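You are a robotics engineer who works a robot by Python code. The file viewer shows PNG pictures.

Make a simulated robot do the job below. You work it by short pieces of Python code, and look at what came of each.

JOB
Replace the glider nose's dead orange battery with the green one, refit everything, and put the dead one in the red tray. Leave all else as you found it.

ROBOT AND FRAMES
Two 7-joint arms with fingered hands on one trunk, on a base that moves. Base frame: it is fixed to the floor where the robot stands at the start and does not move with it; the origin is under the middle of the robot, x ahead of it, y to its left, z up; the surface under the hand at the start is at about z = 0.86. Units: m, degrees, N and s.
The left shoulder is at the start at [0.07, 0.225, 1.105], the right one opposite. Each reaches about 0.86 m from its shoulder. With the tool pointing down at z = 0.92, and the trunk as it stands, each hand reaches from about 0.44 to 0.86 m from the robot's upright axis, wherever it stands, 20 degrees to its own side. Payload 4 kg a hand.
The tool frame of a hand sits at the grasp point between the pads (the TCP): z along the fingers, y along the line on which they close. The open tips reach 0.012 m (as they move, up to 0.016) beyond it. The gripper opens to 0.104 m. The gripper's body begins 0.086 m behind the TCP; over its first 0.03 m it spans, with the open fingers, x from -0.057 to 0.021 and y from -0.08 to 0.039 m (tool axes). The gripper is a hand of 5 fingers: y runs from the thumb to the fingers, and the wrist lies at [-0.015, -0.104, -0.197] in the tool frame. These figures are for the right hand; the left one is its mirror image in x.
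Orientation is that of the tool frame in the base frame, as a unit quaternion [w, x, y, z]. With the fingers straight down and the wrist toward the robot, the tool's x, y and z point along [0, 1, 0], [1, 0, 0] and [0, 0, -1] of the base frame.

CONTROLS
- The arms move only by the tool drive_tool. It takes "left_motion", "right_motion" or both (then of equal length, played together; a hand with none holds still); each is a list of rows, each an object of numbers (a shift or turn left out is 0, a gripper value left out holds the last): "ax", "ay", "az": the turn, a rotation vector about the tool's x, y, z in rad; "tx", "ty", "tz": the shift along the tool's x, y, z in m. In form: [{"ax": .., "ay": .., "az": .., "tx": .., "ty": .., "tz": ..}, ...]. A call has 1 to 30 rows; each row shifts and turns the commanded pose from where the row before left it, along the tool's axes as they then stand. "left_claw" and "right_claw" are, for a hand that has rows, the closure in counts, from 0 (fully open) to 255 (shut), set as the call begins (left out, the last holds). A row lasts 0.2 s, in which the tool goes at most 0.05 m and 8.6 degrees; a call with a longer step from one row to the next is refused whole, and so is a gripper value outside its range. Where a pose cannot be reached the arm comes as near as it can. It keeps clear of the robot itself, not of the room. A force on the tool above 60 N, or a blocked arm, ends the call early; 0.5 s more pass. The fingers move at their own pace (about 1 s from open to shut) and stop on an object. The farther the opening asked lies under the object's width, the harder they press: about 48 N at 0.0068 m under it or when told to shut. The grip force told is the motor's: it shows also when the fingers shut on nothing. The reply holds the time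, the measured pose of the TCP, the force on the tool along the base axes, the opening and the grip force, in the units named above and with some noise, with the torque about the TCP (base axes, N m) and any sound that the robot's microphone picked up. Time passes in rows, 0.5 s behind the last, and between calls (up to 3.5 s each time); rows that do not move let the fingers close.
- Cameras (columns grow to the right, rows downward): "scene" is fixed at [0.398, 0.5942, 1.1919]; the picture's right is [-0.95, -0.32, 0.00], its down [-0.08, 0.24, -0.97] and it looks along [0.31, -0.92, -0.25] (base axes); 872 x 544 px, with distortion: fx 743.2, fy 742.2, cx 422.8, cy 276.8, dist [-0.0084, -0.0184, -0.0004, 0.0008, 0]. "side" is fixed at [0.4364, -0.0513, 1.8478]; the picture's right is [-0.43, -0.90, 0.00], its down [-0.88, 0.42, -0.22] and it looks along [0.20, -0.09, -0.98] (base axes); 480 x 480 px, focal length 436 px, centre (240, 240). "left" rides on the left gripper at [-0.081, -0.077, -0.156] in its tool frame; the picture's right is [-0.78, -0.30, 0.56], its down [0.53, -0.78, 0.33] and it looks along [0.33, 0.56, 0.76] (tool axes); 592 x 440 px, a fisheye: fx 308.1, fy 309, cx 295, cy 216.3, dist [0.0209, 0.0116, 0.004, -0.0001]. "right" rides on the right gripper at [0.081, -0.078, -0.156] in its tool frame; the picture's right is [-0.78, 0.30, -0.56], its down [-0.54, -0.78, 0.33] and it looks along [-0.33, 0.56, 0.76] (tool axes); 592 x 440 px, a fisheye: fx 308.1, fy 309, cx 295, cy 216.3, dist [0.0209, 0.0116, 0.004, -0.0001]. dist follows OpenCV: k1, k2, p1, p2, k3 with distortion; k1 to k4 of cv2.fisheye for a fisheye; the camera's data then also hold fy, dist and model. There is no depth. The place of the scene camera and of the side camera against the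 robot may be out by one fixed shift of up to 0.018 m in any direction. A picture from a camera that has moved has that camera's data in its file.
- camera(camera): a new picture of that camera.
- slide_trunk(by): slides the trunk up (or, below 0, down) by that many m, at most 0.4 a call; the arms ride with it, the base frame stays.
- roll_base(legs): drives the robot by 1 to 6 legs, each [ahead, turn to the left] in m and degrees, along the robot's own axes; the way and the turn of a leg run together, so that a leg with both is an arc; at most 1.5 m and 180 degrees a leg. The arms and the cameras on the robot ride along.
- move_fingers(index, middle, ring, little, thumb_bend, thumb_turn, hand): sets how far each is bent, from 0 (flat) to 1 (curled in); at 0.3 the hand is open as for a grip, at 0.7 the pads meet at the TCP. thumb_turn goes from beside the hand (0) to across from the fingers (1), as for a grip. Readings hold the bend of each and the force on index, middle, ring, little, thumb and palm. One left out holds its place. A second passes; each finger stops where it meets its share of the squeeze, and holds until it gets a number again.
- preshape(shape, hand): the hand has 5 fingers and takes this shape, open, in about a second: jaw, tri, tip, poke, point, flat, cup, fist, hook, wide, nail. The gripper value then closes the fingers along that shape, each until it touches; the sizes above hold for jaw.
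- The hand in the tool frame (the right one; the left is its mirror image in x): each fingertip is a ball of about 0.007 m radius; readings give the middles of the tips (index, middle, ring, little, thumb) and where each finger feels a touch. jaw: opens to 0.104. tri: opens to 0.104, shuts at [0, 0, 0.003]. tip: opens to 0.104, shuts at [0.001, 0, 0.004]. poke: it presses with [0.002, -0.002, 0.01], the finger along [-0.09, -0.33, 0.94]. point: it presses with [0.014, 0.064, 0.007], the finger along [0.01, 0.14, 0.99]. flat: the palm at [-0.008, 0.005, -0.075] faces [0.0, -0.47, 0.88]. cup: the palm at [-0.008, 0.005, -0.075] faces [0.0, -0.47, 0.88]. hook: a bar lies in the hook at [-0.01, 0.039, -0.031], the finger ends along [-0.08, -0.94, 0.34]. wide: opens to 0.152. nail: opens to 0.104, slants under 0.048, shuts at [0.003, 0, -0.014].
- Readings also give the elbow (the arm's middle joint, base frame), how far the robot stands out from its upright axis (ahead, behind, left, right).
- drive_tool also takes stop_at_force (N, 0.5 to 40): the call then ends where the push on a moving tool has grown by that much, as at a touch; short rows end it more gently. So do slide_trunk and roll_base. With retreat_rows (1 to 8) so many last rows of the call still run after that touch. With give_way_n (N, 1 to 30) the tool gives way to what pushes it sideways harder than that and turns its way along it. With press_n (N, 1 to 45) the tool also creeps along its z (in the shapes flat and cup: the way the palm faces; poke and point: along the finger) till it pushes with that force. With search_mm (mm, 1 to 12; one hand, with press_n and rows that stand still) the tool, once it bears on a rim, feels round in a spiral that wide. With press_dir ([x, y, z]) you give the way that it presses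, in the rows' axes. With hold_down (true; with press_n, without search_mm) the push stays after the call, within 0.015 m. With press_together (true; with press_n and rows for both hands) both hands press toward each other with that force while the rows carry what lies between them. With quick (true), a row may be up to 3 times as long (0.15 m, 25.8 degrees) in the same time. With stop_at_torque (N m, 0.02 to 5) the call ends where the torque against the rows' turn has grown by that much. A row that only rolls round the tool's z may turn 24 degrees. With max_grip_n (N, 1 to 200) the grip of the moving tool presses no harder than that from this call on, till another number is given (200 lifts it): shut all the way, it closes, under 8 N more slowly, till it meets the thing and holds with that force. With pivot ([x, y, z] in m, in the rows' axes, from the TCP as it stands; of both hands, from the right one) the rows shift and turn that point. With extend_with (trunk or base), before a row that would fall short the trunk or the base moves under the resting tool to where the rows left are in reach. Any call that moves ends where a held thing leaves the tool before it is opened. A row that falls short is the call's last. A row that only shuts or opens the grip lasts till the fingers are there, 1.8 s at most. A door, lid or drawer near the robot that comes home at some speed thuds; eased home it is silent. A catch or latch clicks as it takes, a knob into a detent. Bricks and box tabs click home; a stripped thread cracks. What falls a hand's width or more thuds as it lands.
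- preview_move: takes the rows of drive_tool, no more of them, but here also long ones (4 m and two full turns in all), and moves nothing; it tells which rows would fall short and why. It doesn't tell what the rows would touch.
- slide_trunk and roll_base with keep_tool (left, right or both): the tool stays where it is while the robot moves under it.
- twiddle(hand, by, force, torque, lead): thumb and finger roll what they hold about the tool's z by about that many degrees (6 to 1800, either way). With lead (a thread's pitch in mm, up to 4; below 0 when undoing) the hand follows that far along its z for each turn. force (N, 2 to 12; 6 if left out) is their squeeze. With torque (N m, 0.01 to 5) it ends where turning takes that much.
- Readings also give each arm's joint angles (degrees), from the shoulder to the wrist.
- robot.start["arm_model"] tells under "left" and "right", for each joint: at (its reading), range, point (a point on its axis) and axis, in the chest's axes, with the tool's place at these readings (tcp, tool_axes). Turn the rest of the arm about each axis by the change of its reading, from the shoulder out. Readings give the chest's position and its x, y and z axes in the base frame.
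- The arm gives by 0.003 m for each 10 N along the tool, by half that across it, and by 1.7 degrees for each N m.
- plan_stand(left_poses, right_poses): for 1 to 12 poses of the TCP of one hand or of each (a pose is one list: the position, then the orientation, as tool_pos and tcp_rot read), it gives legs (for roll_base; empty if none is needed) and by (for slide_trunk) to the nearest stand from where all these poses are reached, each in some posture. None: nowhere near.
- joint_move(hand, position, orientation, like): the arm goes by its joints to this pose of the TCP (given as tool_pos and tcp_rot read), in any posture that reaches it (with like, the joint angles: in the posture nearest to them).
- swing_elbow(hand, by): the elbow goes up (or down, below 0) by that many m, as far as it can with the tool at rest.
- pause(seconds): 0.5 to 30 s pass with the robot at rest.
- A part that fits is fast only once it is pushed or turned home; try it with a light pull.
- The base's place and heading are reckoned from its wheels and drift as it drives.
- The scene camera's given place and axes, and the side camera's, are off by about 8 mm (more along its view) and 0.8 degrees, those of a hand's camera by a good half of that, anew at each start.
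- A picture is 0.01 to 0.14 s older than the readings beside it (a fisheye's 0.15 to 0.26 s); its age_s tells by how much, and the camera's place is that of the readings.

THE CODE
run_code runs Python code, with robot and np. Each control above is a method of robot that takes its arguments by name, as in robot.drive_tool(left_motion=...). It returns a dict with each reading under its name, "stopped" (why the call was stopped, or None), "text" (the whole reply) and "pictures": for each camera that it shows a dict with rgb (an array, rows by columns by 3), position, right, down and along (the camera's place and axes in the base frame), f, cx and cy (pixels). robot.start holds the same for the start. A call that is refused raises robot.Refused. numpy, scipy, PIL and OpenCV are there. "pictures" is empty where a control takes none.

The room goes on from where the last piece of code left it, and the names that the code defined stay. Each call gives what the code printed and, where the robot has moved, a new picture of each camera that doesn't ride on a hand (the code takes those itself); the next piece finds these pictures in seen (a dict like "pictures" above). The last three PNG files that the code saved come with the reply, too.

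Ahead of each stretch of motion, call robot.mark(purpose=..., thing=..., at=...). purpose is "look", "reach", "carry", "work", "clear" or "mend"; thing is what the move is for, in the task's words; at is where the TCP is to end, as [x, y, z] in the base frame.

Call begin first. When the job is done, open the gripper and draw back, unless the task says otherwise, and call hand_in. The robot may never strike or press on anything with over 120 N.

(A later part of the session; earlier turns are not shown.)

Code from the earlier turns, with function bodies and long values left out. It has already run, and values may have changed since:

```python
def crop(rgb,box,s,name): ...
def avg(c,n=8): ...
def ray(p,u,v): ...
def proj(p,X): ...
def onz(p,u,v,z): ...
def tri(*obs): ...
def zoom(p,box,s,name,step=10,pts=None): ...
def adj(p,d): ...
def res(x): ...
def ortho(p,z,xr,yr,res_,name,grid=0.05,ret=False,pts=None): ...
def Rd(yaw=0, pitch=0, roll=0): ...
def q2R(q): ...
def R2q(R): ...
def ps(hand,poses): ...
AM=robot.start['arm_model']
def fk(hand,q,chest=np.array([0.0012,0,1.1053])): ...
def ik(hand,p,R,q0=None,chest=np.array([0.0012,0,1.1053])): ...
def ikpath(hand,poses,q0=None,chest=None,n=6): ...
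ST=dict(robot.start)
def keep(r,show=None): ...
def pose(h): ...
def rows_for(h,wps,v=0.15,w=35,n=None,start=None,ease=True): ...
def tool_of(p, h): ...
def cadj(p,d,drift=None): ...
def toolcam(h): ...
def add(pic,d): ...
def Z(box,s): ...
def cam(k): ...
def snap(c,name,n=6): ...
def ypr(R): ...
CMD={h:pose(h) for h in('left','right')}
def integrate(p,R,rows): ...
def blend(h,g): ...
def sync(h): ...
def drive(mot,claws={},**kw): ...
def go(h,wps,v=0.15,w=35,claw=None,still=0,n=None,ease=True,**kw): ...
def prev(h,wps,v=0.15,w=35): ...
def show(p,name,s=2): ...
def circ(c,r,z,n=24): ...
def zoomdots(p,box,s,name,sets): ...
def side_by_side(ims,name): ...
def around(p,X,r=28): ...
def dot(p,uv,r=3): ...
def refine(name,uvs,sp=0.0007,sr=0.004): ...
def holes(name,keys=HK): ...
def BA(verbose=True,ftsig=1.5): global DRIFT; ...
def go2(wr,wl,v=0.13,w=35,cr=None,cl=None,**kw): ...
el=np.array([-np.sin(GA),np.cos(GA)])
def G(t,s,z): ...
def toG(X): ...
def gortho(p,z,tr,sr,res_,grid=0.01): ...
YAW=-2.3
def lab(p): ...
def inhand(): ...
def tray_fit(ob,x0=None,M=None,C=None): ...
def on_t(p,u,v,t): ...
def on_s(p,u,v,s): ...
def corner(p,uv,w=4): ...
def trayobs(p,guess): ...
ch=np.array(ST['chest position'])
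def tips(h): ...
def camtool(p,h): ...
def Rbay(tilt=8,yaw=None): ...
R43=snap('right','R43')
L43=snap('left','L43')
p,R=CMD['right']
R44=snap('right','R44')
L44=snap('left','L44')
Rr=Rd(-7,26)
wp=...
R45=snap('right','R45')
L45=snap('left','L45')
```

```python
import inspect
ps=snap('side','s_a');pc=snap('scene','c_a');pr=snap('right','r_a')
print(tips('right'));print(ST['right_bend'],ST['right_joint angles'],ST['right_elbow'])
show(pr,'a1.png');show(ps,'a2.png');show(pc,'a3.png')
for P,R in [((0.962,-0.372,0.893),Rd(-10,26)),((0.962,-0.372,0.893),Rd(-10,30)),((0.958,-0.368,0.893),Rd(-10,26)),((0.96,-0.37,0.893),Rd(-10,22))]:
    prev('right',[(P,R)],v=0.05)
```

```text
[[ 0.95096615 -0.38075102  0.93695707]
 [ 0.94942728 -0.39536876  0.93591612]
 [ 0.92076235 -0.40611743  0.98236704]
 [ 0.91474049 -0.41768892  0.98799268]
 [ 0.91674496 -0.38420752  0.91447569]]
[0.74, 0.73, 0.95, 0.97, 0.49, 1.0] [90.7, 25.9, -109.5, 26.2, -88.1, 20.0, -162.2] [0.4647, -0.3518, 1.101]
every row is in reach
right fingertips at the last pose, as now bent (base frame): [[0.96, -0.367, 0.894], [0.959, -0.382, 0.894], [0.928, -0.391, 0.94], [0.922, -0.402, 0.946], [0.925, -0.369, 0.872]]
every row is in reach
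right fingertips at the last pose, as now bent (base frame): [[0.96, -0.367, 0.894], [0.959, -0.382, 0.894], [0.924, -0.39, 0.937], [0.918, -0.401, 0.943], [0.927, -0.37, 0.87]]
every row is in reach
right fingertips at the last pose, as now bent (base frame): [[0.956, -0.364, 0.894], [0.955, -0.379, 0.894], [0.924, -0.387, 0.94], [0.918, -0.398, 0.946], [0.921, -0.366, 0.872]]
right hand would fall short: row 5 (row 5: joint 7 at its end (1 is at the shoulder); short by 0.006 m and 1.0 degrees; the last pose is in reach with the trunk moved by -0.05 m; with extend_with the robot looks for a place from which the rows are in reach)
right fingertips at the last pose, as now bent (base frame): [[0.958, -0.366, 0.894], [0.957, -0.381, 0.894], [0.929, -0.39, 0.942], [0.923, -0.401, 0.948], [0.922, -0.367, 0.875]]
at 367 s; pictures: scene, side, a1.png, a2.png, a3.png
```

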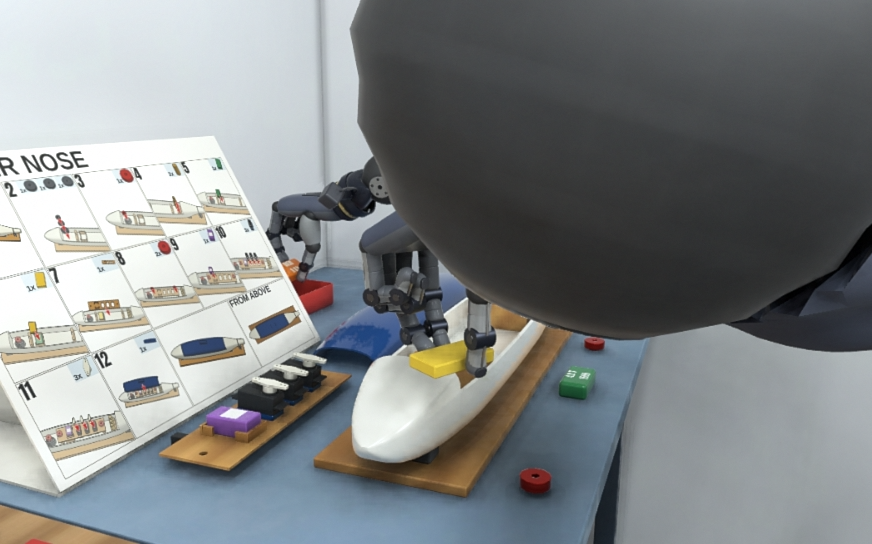

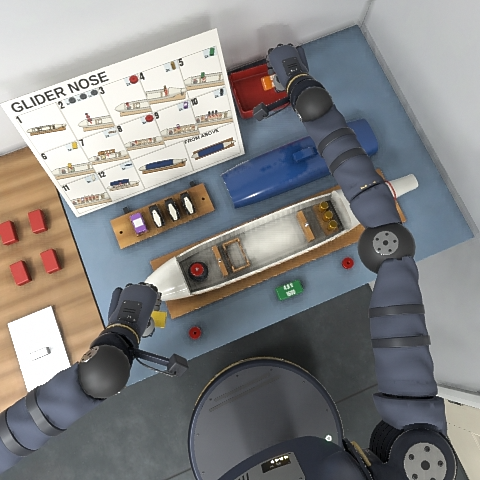

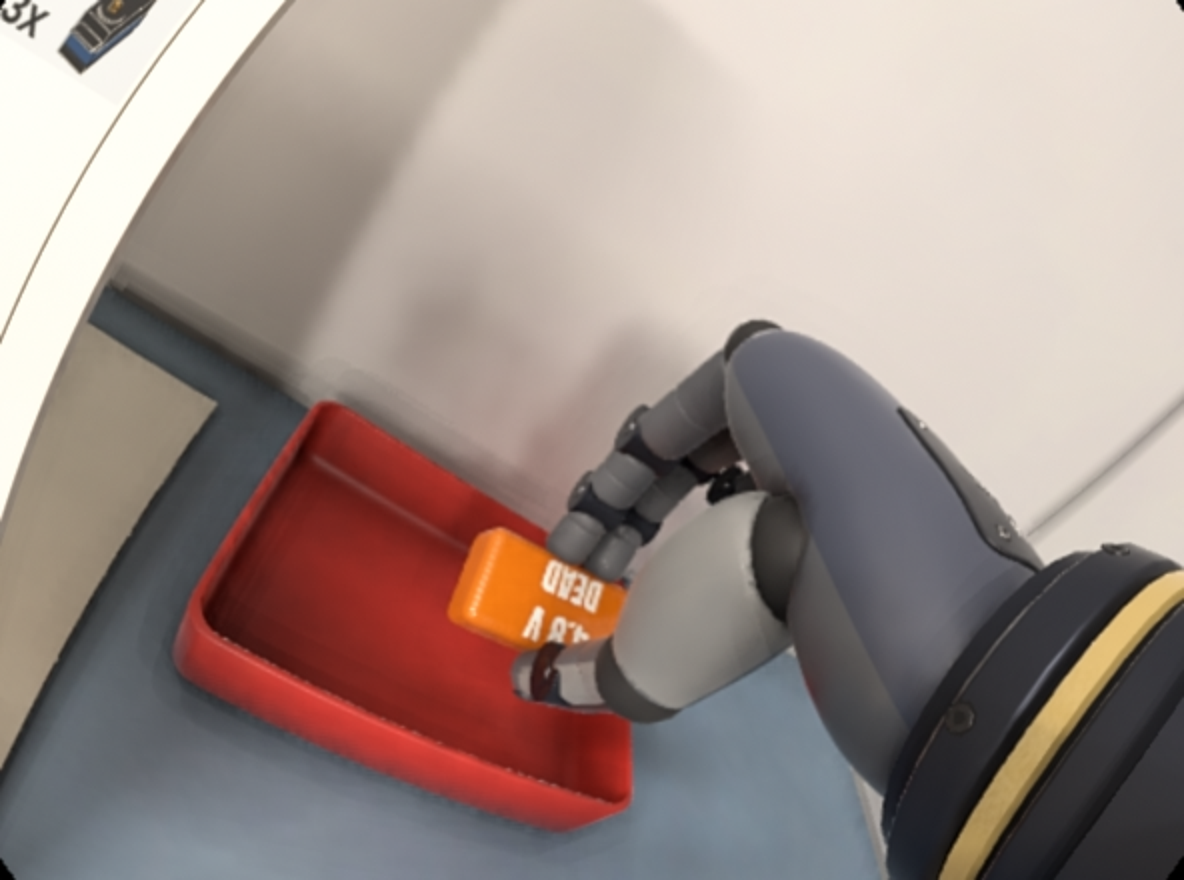

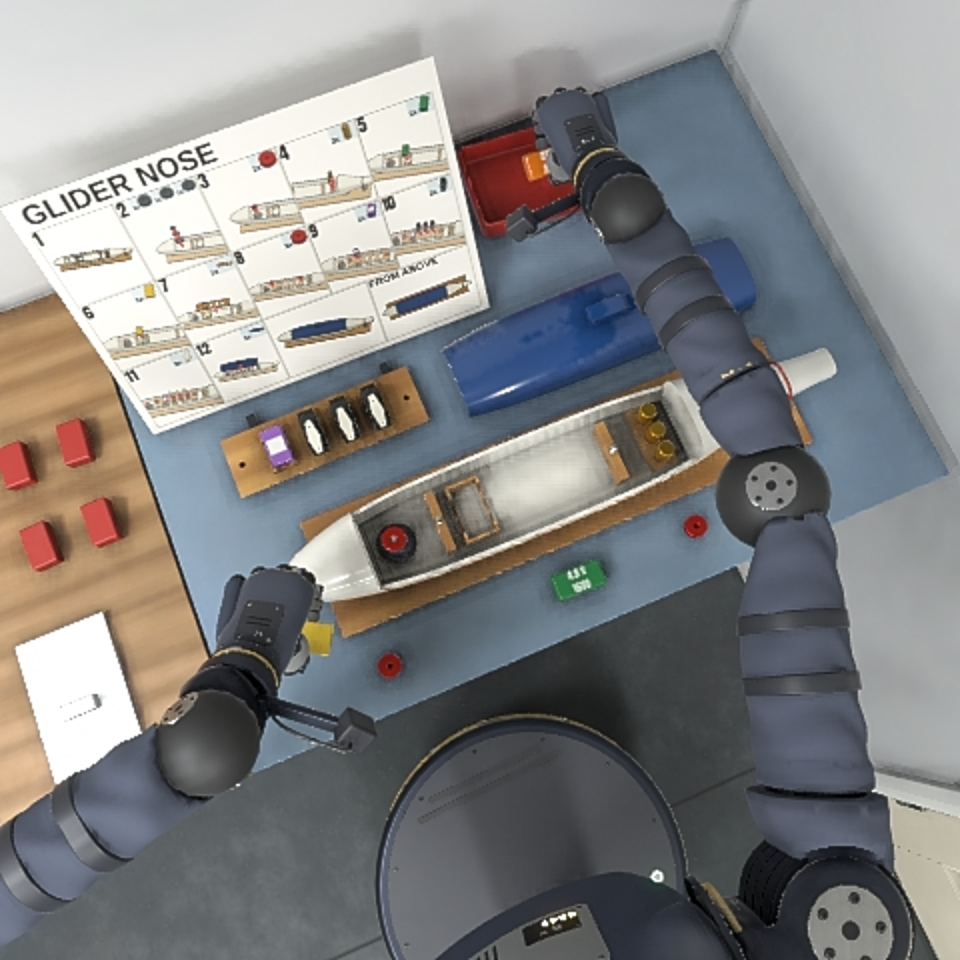

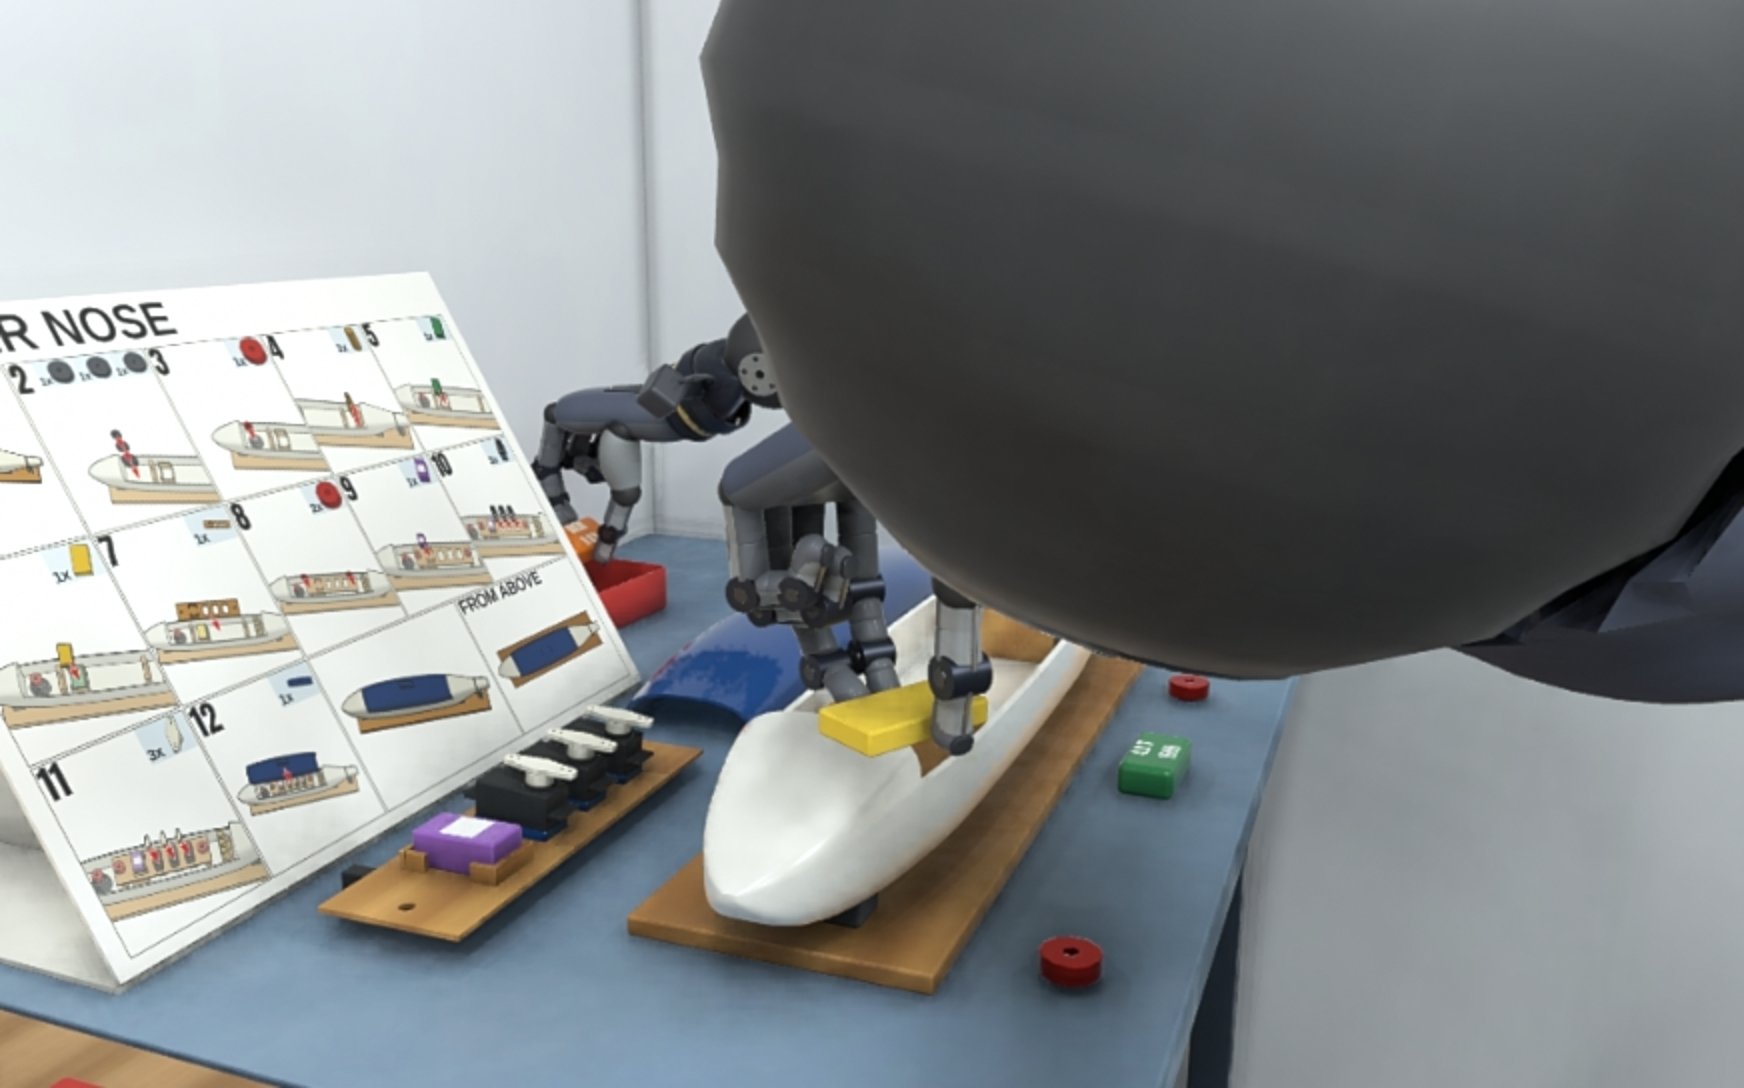

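```python
robot.mark(purpose='carry',thing='dead orange battery into the red tray',at=[0.962,-0.372,0.893])
r=go('right',[((0.9615,-0.374,0.915),Rd(-9.5,26)),((0.962,-0.372,0.8915),Rd(-10,26))],v=0.035,stop_at_force=3)
print(tips('right'))
pr=snap('right','r_b');show(pr,'a1.png')
```

```text
STOPPED: stopped in row 8 (right hand): the force on the tool changed by as much as was asked; the commanded pose now lies on the row's line, as far along as the tool got
t=369.9 right pos [0.962, -0.3728, 0.8957] ypr [-10.0, 26.3, -0.1] F [0.7, 0.4, -1.4] Tq [-0.01, -0.01, -0.01] w 0.0253 g 11.9 ff [7.2, 4.5, 0.0, 0.0, 12.0, 0.1]
   > right joints allow a turn about the tool's z of: [0.0, 0.0]
   > stopped in row 8 (right hand): the force on the tool changed by as much as was asked; the commanded pose now lies on the row's line, as far along as the tool got
[[ 0.95958252 -0.36851288  0.89682534]
 [ 0.95728659 -0.38303614  0.89585907]
 [ 0.92795455 -0.3920135   0.94226961]
 [ 0.92131973 -0.40322338  0.94793776]
 [ 0.92664847 -0.37064634  0.87482223]]
at 370 s; pictures: scene, side, a1.png
```

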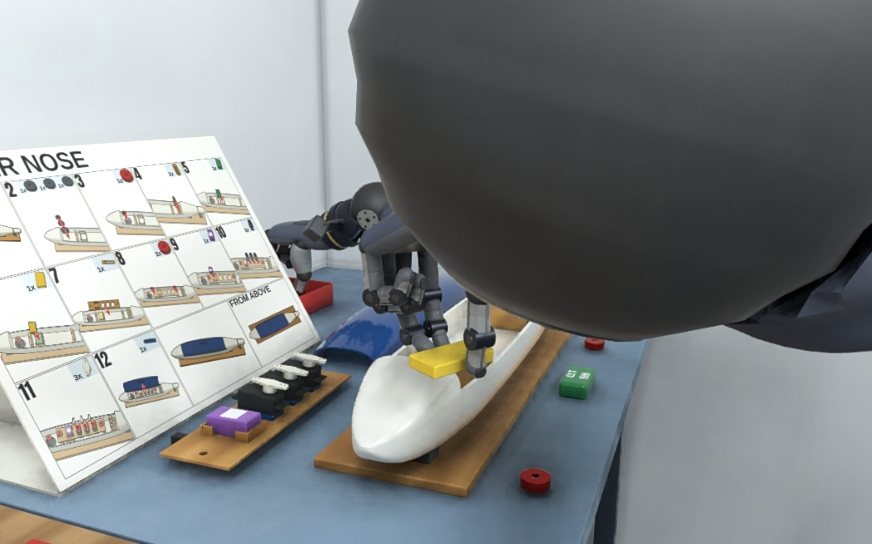

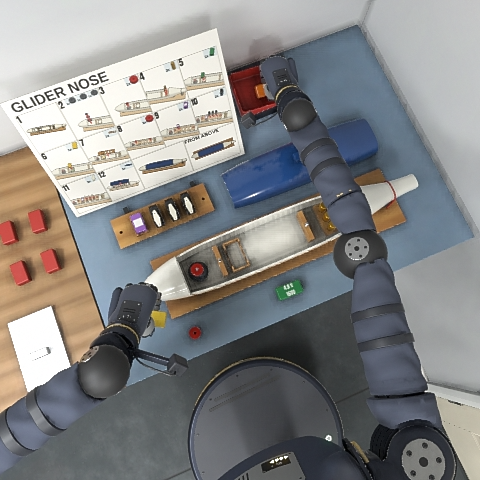

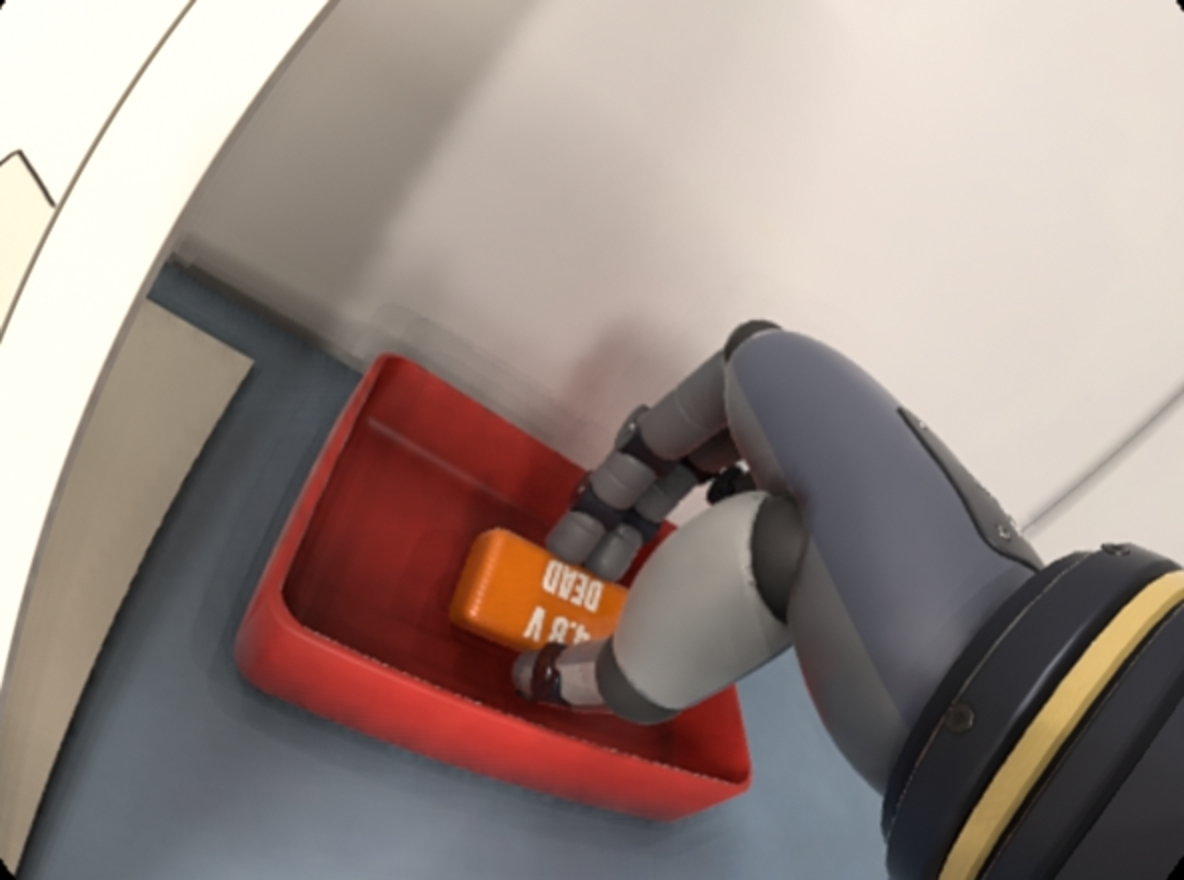

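```python
robot.mark(purpose='clear',thing='dead orange battery in the red tray',at=[0.962,-0.373,0.896])
r=keep(robot.move_fingers(hand='right',index=0.64,middle=0.64),'right')
print(r['right_bend'],r['right_fingertips'])
pr=snap('right','r_c');show(pr,'a1.png')
```

```text
t=371.1 right pos [0.9622, -0.3726, 0.8955] ypr [-10.0, 26.3, -0.1] F [-0.5, -0.4, 0.1] Tq [0.03, -0.03, 0.01] w 0.0391 g 0.5 ff [0.0, 0.1, 0.0, 0.0, 0.2, 0.0]
[0.64, 0.65, 0.95, 0.97, 0.48, 1.0] [[0.0052, 0.0146, 0.0039], [-0.0116, 0.014, 0.0034], [-0.0249, -0.0064, -0.0551], [-0.0371, -0.008, -0.0622], [-0.0027, -0.0375, 0.003]]
at 371 s; pictures: scene, side, a1.png
```

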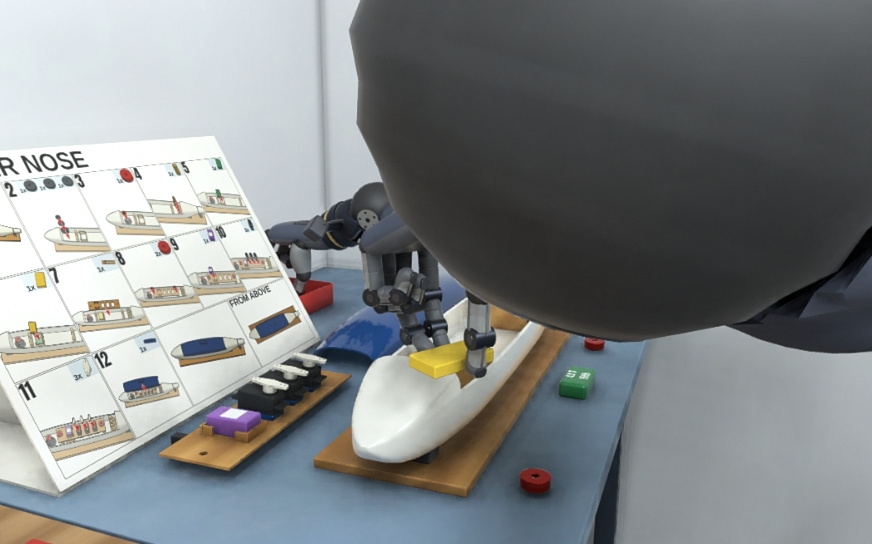

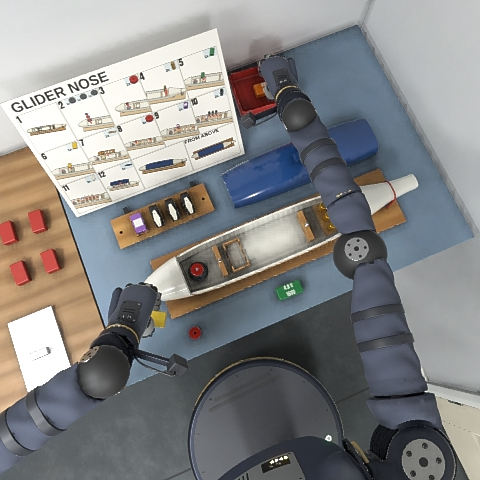

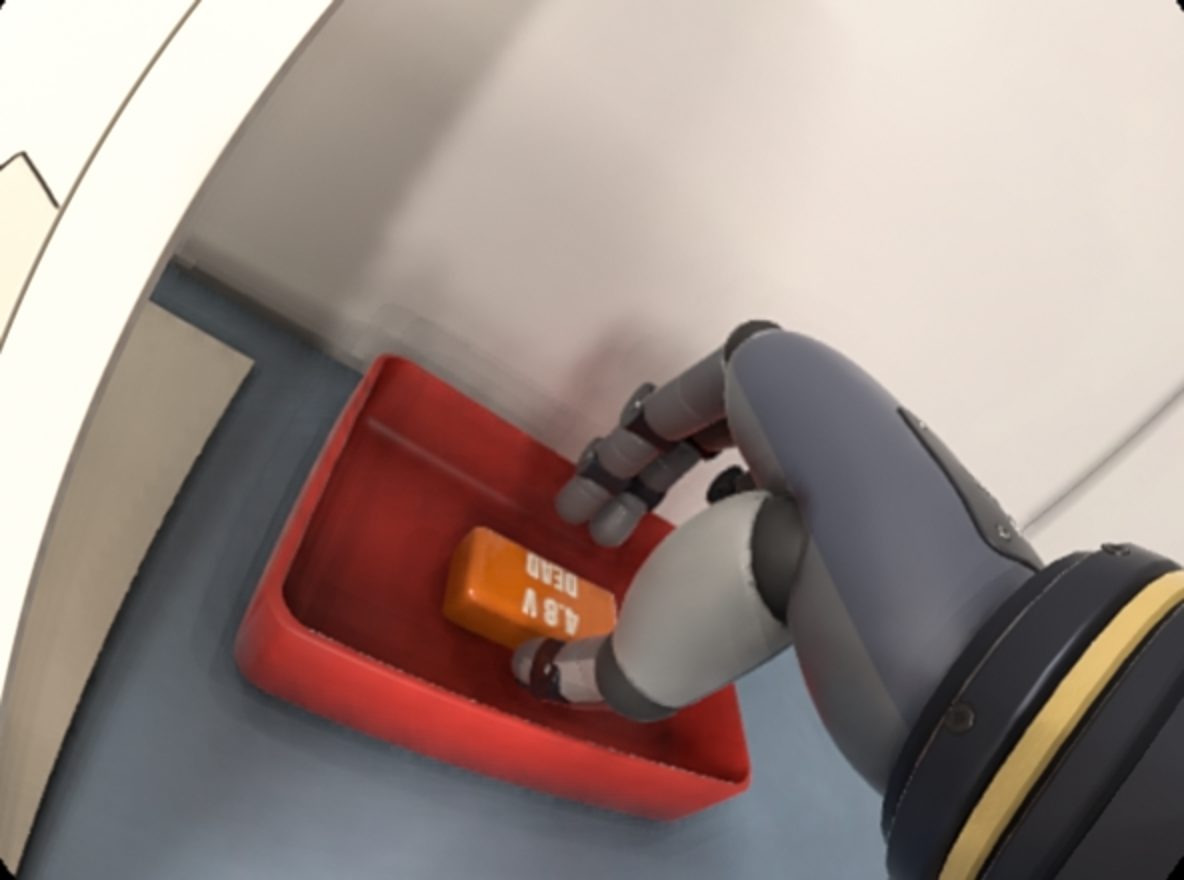

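```python
sync('right')
W=[((0.958,-0.376,0.935),Rd(-10,26)),((0.86,-0.36,0.985),Rd(-14,18)),((0.66,-0.29,1.02),Rd(-80,2)),((0.51,-0.22,0.99),Rd(-150,-6)),((0.462,-0.203,0.925),Rbay(8,YAW-180))]
rows=rows_for('right',W,v=0.2,w=38,start=CMD['right']);print(len(rows))
try:
    ikpath('right',W,ST['right_joint angles'],chest=ch)
except Exception as e: print(e)
print(robot.preview_move(right_motion=rows[:30])['text'])
```

```text
32
every row is in reach
right fingertips at the last pose, as now bent (base frame): [[0.456, -0.211, 0.938], [0.456, -0.195, 0.938], [0.468, -0.18, 0.999], [0.468, -0.168, 1.006], [0.508, -0.199, 0.945]]
at 371 s; pictures: scene, side
```

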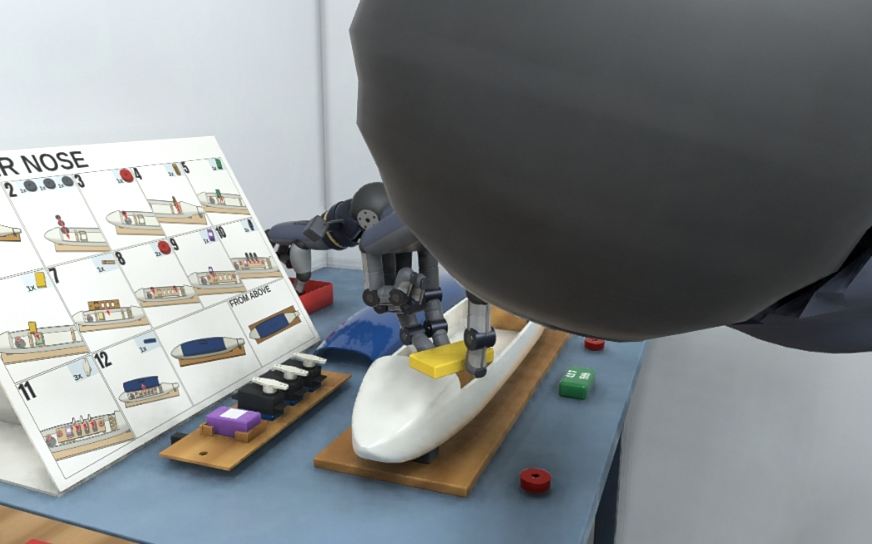

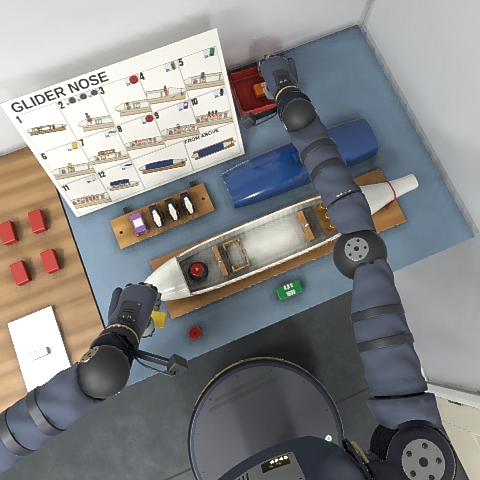

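```python
for o in ikpath('right',W+[((0.458,-0.203,0.871),Rbay(8,YAW-180))],ST['right_joint angles'],chest=ch): print(np.round(o[0]),np.round(o[1],4),np.round(o[2],3))
print([ (j['range']) for j in robot.start['arm_model']['right']['joints']] if 'joints' in robot.start['arm_model']['right'] else robot.start['arm_model']['right'].keys())
print(AM['right'].get('range'))
```

```text
[  92.   24. -114.   26.  -94.   21. -151.] 0.0 [ 0.47  -0.341  1.105]
[ 111.   41. -122.   68. -115.   40. -119.] 0.0 [ 0.408 -0.428  1.188]
[ 124.   34. -121.   90.  -94.  104.  -55.] 0.0 [ 0.402 -0.395  1.254]
[ 126.   36. -121.  103.  -50.  105.   26.] 0.0 [ 0.389 -0.407  1.259]
[ 124.   42. -128.  114.  -46.   84.   57.] 0.0 [ 0.378 -0.436  1.239]
[ 119.   41. -130.  115.  -51.   78.   57.] 0.0 [ 0.393 -0.432  1.217]
dict_keys(['at', 'range', 'point', 'axis', 'slides', 'tcp', 'tool_axes'])
[[-66.0, 170.0], [-23.0, 147.0], [-147.0, 147.0], [2.0, 144.0], [-164.0, 164.0], [-115.0, 115.0], [-172.0, 172.0]]
at 371 s; pictures: none, as the robot has not moved
```

```python
best=None
for v in (0.16,0.18,0.2,0.22,0.24):
    for w in (30,34,38,42):
        rows=rows_for('right',W,v=v,w=w,start=CMD['right'])
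        if best is None or len(rows)<best[0]: best=(len(rows),v,w)
print(best)
if best[0]>30:
    rows=rows_for('right',W,v=0.2,w=36,start=CMD['right'],ease=False);print(len(rows))
else: rows=rows_for('right',W,v=best[1],w=best[2],start=CMD['right'])
assert len(rows)<=30
robot.mark(purpose='reach',thing='green battery',at=[0.462,-0.203,0.925])
r=drive({'right':rows})
print(r['right_joint angles'],r['right_elbow'],r['stands out'])
ps=snap('side','s_b');pc=snap('scene','c_b');pr=snap('right','r_d');pl=snap('left','l_d')
show(pr,'a1.png');show(pl,'a2.png')
ortho(pr,0.877,(0.43,0.54),(-0.27,-0.14),0.00015,'a3.png',grid=0.01)
```

```text
(31, 0.2, 34)
28
t=377.2 right pos [0.4611, -0.2023, 0.9295] ypr [177.7, -7.4, 0.1] F [0.9, 0.2, 0.0] Tq [-0.01, 0.02, 0.03] w 0.0384 g 0.1 ff [0.1, 0.1, 0.0, 0.0, 0.0, 0.0]
   > right joints allow a turn about the tool's z of: [110.0, -120.0]
   off by 0.0046
[122.7, 43.3, -124.4, 114.0, -46.1, 86.5, 58.1] [0.3767, -0.4386, 1.2296] [0.518, 0.27, 0.504, 0.516]
at 377 s; pictures: scene, side, a1.png, a2.png, a3.png
```

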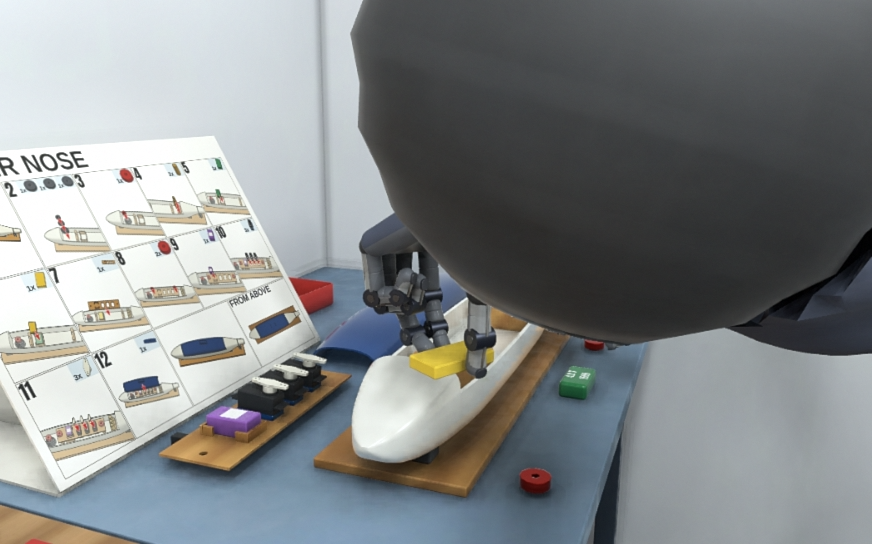

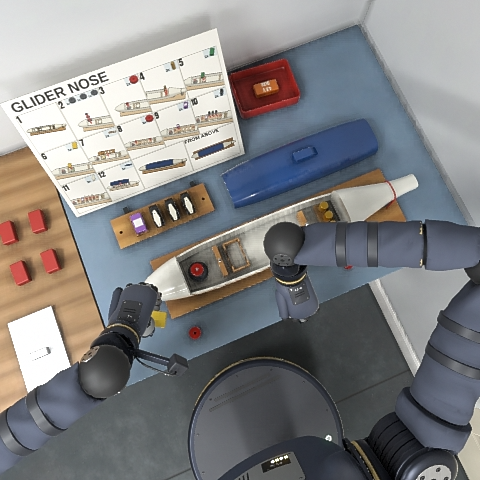

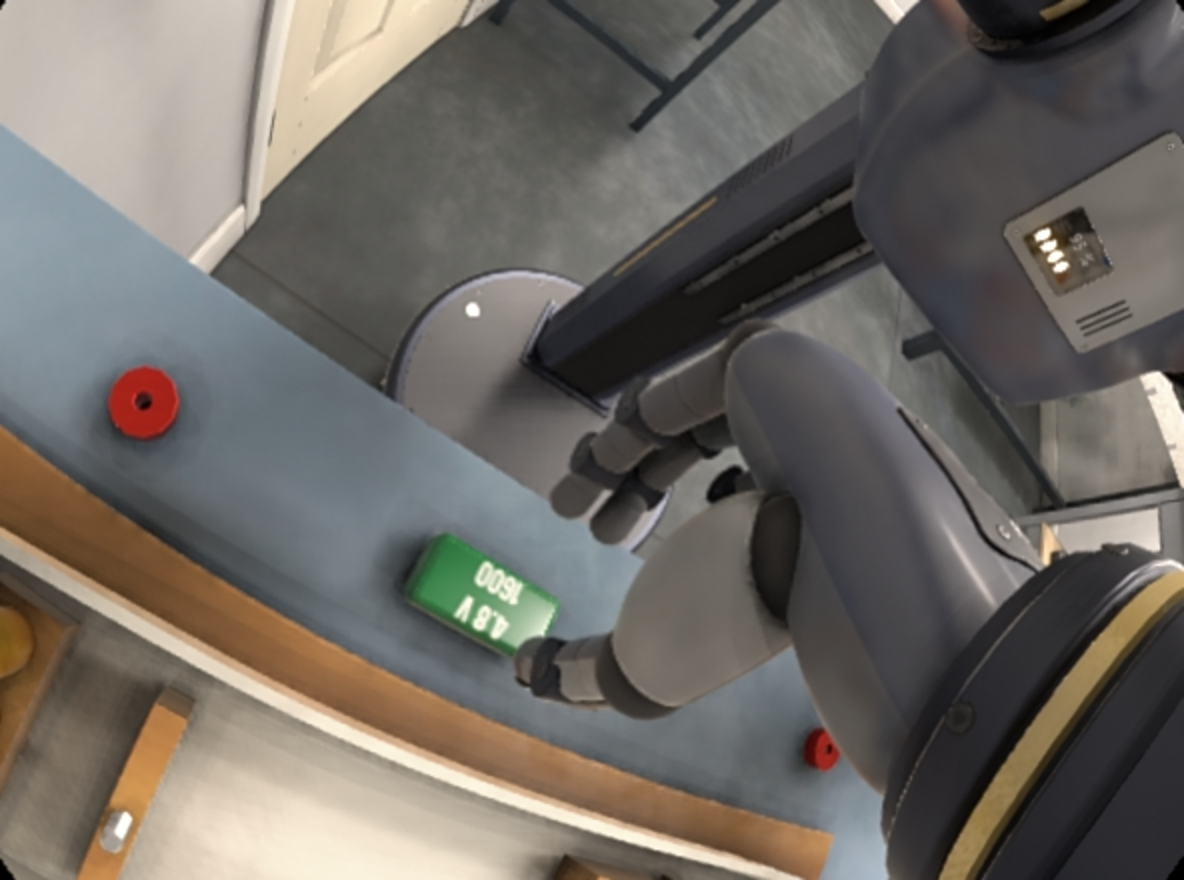

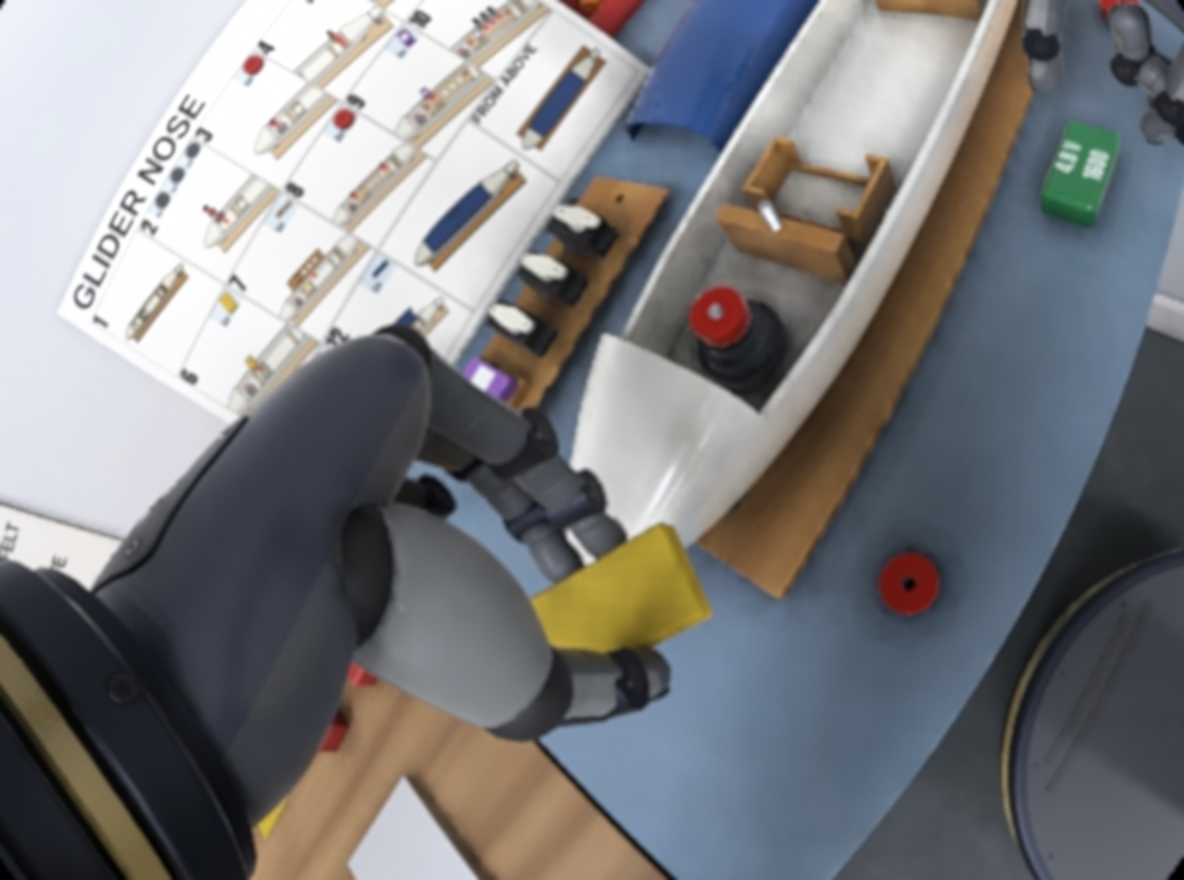

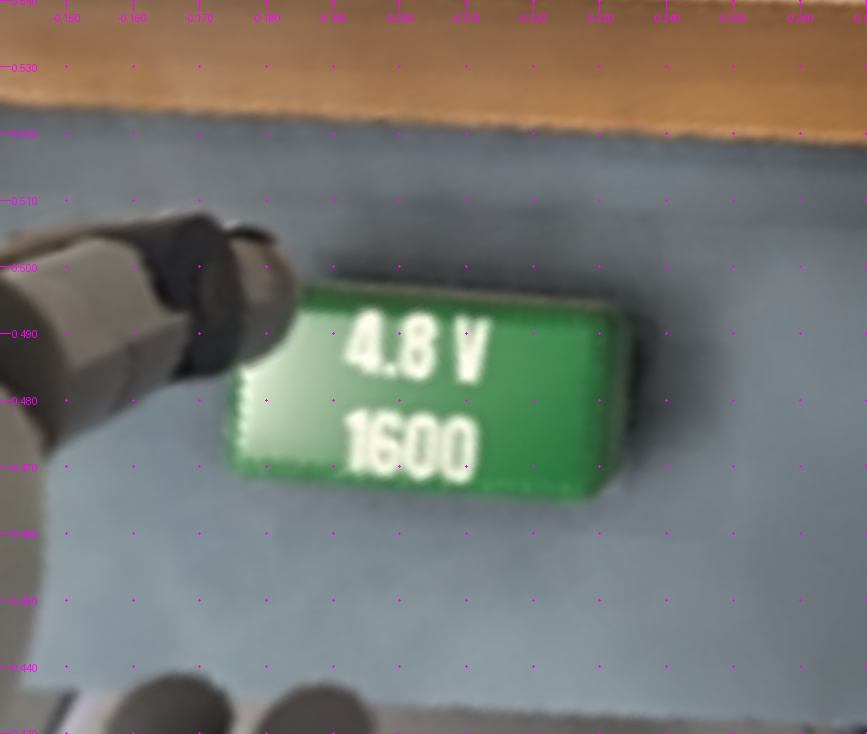

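```python
r=keep(robot.move_fingers(hand='right',index=0.70,middle=0.70,thumb_bend=0.39),'right')
print(r['right_fingertips']);sync('right')
RG=Rbay(6.5,-183.2)
robot.mark(purpose='reach',thing='green battery',at=[0.458,-0.2032,0.8715])
r=go('right',[((0.458,-0.2032,0.90),RG),((0.458,-0.2032,0.880),RG)],v=0.07)
r=go('right',[((0.458,-0.2032,0.8712),RG)],v=0.015,stop_at_force=2.5)
print(tips('right'))
pr=snap('right','r_e');pl=snap('left','l_e');pc=snap('scene','c_e')
zoom(pr,(200,220,380,380),6,'a1.png');zoom(pl,(490,20,592,130),8,'a2.png');zoom(pc,(530,330,650,420),8,'a3.png')
```

```text
t=378.1 right pos [0.4614, -0.2021, 0.9293] ypr [177.7, -7.4, 0.1] F [-0.4, -1.0, 0.3] Tq [-0.02, 0.01, -0.01] w 0.0411 g 0.3 ff [0.0, 0.1, 0.0, 0.0, 0.0, 0.1]
[[0.0054, 0.0069, 0.0039], [-0.0104, 0.0071, 0.0043], [-0.0249, -0.0064, -0.0551], [-0.0371, -0.008, -0.0622], [-0.0055, -0.0481, 0.0026]]
t=379.5 right pos [0.4592, -0.2028, 0.8782] ypr [177.0, -6.7, -0.1] F [0.1, 0.2, 0.7] Tq [0.04, 0.02, 0.0] w 0.0411 g 0.0 ff [0.0, 0.1, 0.0, 0.1, 0.0, 0.1]
   > right joints allow a turn about the tool's z of: [110.0, -120.0]
STOPPED: stopped in row 4 (right hand): the force on the tool changed by as much as was asked; the commanded pose now lies on the row's line, as far along as the tool got
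t=380.9 right pos [0.4582, -0.2025, 0.8722] ypr [177.0, -6.7, -0.1] F [-0.6, -0.5, 0.4] Tq [-0.02, 0.01, -0.01] w 0.0408 g 0.4 ff [0.4, 0.1, 0.0, 0.0, 0.0, 0.0]
   > right joints allow a turn about the tool's z of: [110.0, -120.0]
   > stopped in row 4 (right hand): the force on the tool changed by as much as was asked; the commanded pose now lies on the row's line, as far along as the tool got
[[ 0.45153131 -0.20755028  0.86750925]
 [ 0.45220633 -0.1917633   0.8671148 ]
 [ 0.45939615 -0.1777208   0.92771162]
 [ 0.46078955 -0.16558912  0.93497046]
 [ 0.50649486 -0.19952739  0.87526428]]
at 381 s; pictures: scene, side, a1.png, a2.png, a3.png
```

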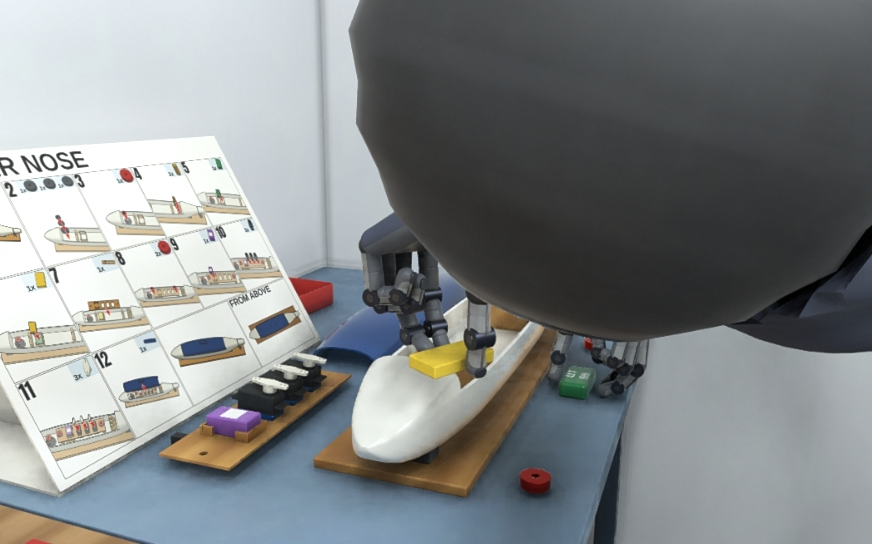

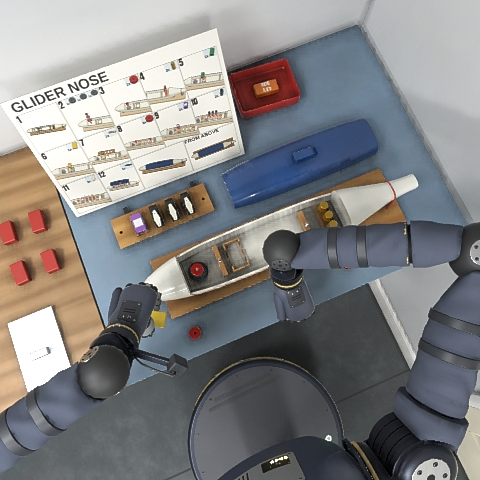

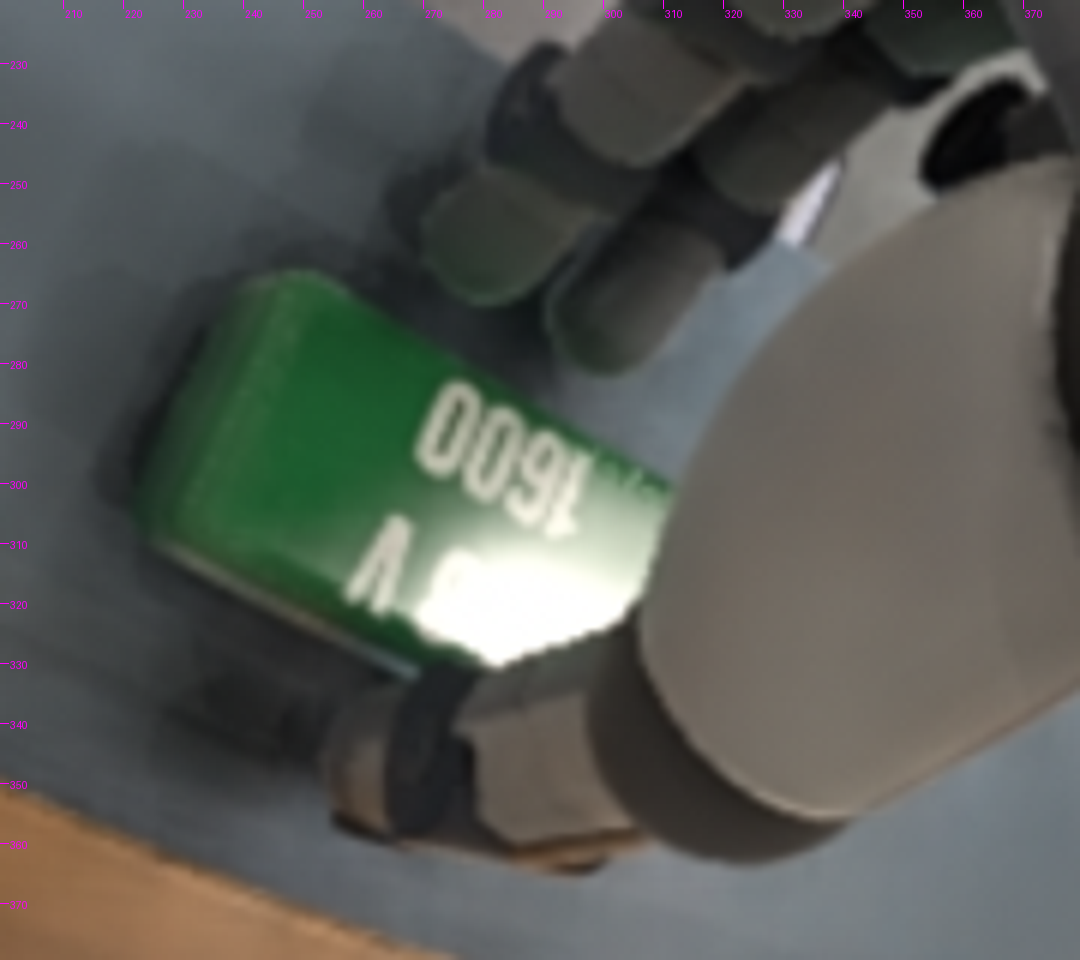

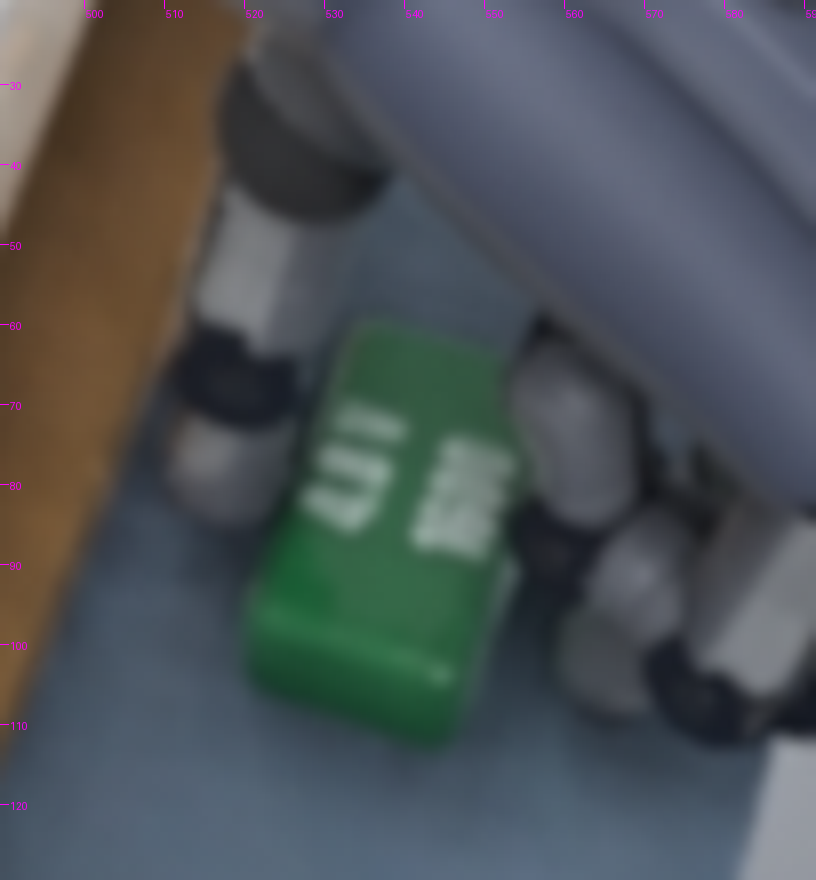

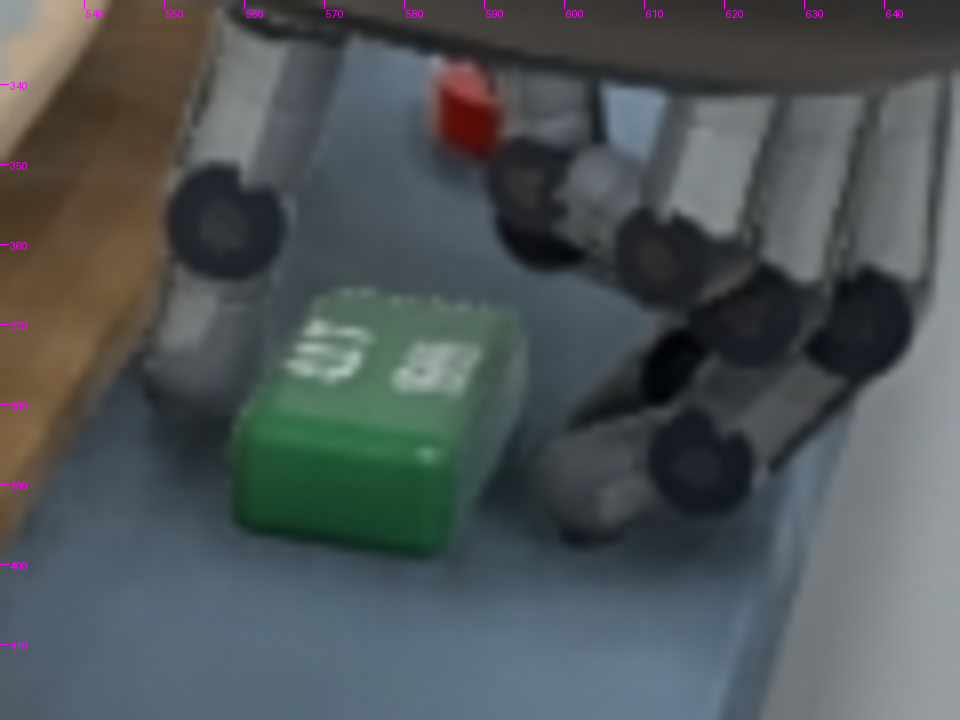

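```python
robot.mark(purpose='reach',thing='green battery',at=[0.458,-0.2032,0.872])
r=keep(robot.move_fingers(hand='right',index=0.88,middle=0.88,thumb_bend=0.47),'right')
print(r['right_fingertips'],r['right_bend'],r.get('right_touch'))
pr=snap('right','r_f');pl=snap('left','l_f');pc=snap('scene','c_f')
zoom(pr,(200,220,380,380),6,'a1.png');zoom(pc,(530,330,650,420),8,'a3.png')
ortho(pr,0.877,(0.45,0.52),(-0.25,-0.16),0.0001,'a2.png',grid=0.01)
GB_GRIP=pose('right')
```

```text
t=382.2 right pos [0.4584, -0.2025, 0.8719] ypr [177.0, -6.7, -0.1] F [-0.5, 0.2, 0.9] Tq [-0.02, 0.02, 0.02] w 0.0281 g 4.4 ff [1.9, 2.8, 0.1, 0.1, 4.7, 0.0]
[[0.0058, 0.0011, 0.002], [-0.0104, -0.001, 0.0004], [-0.0249, -0.0064, -0.0551], [-0.0371, -0.008, -0.0622], [-0.0022, -0.0421, 0.0034]] [0.72, 0.73, 0.95, 0.97, 0.48, 1.0] [[0.0066, -0.0055, 0.0018], [-0.0094, -0.0065, 0.0002], None, None, [-0.0022, -0.0358, -0.0007]]
at 382 s; pictures: scene, side, a1.png, a3.png, a2.png
```

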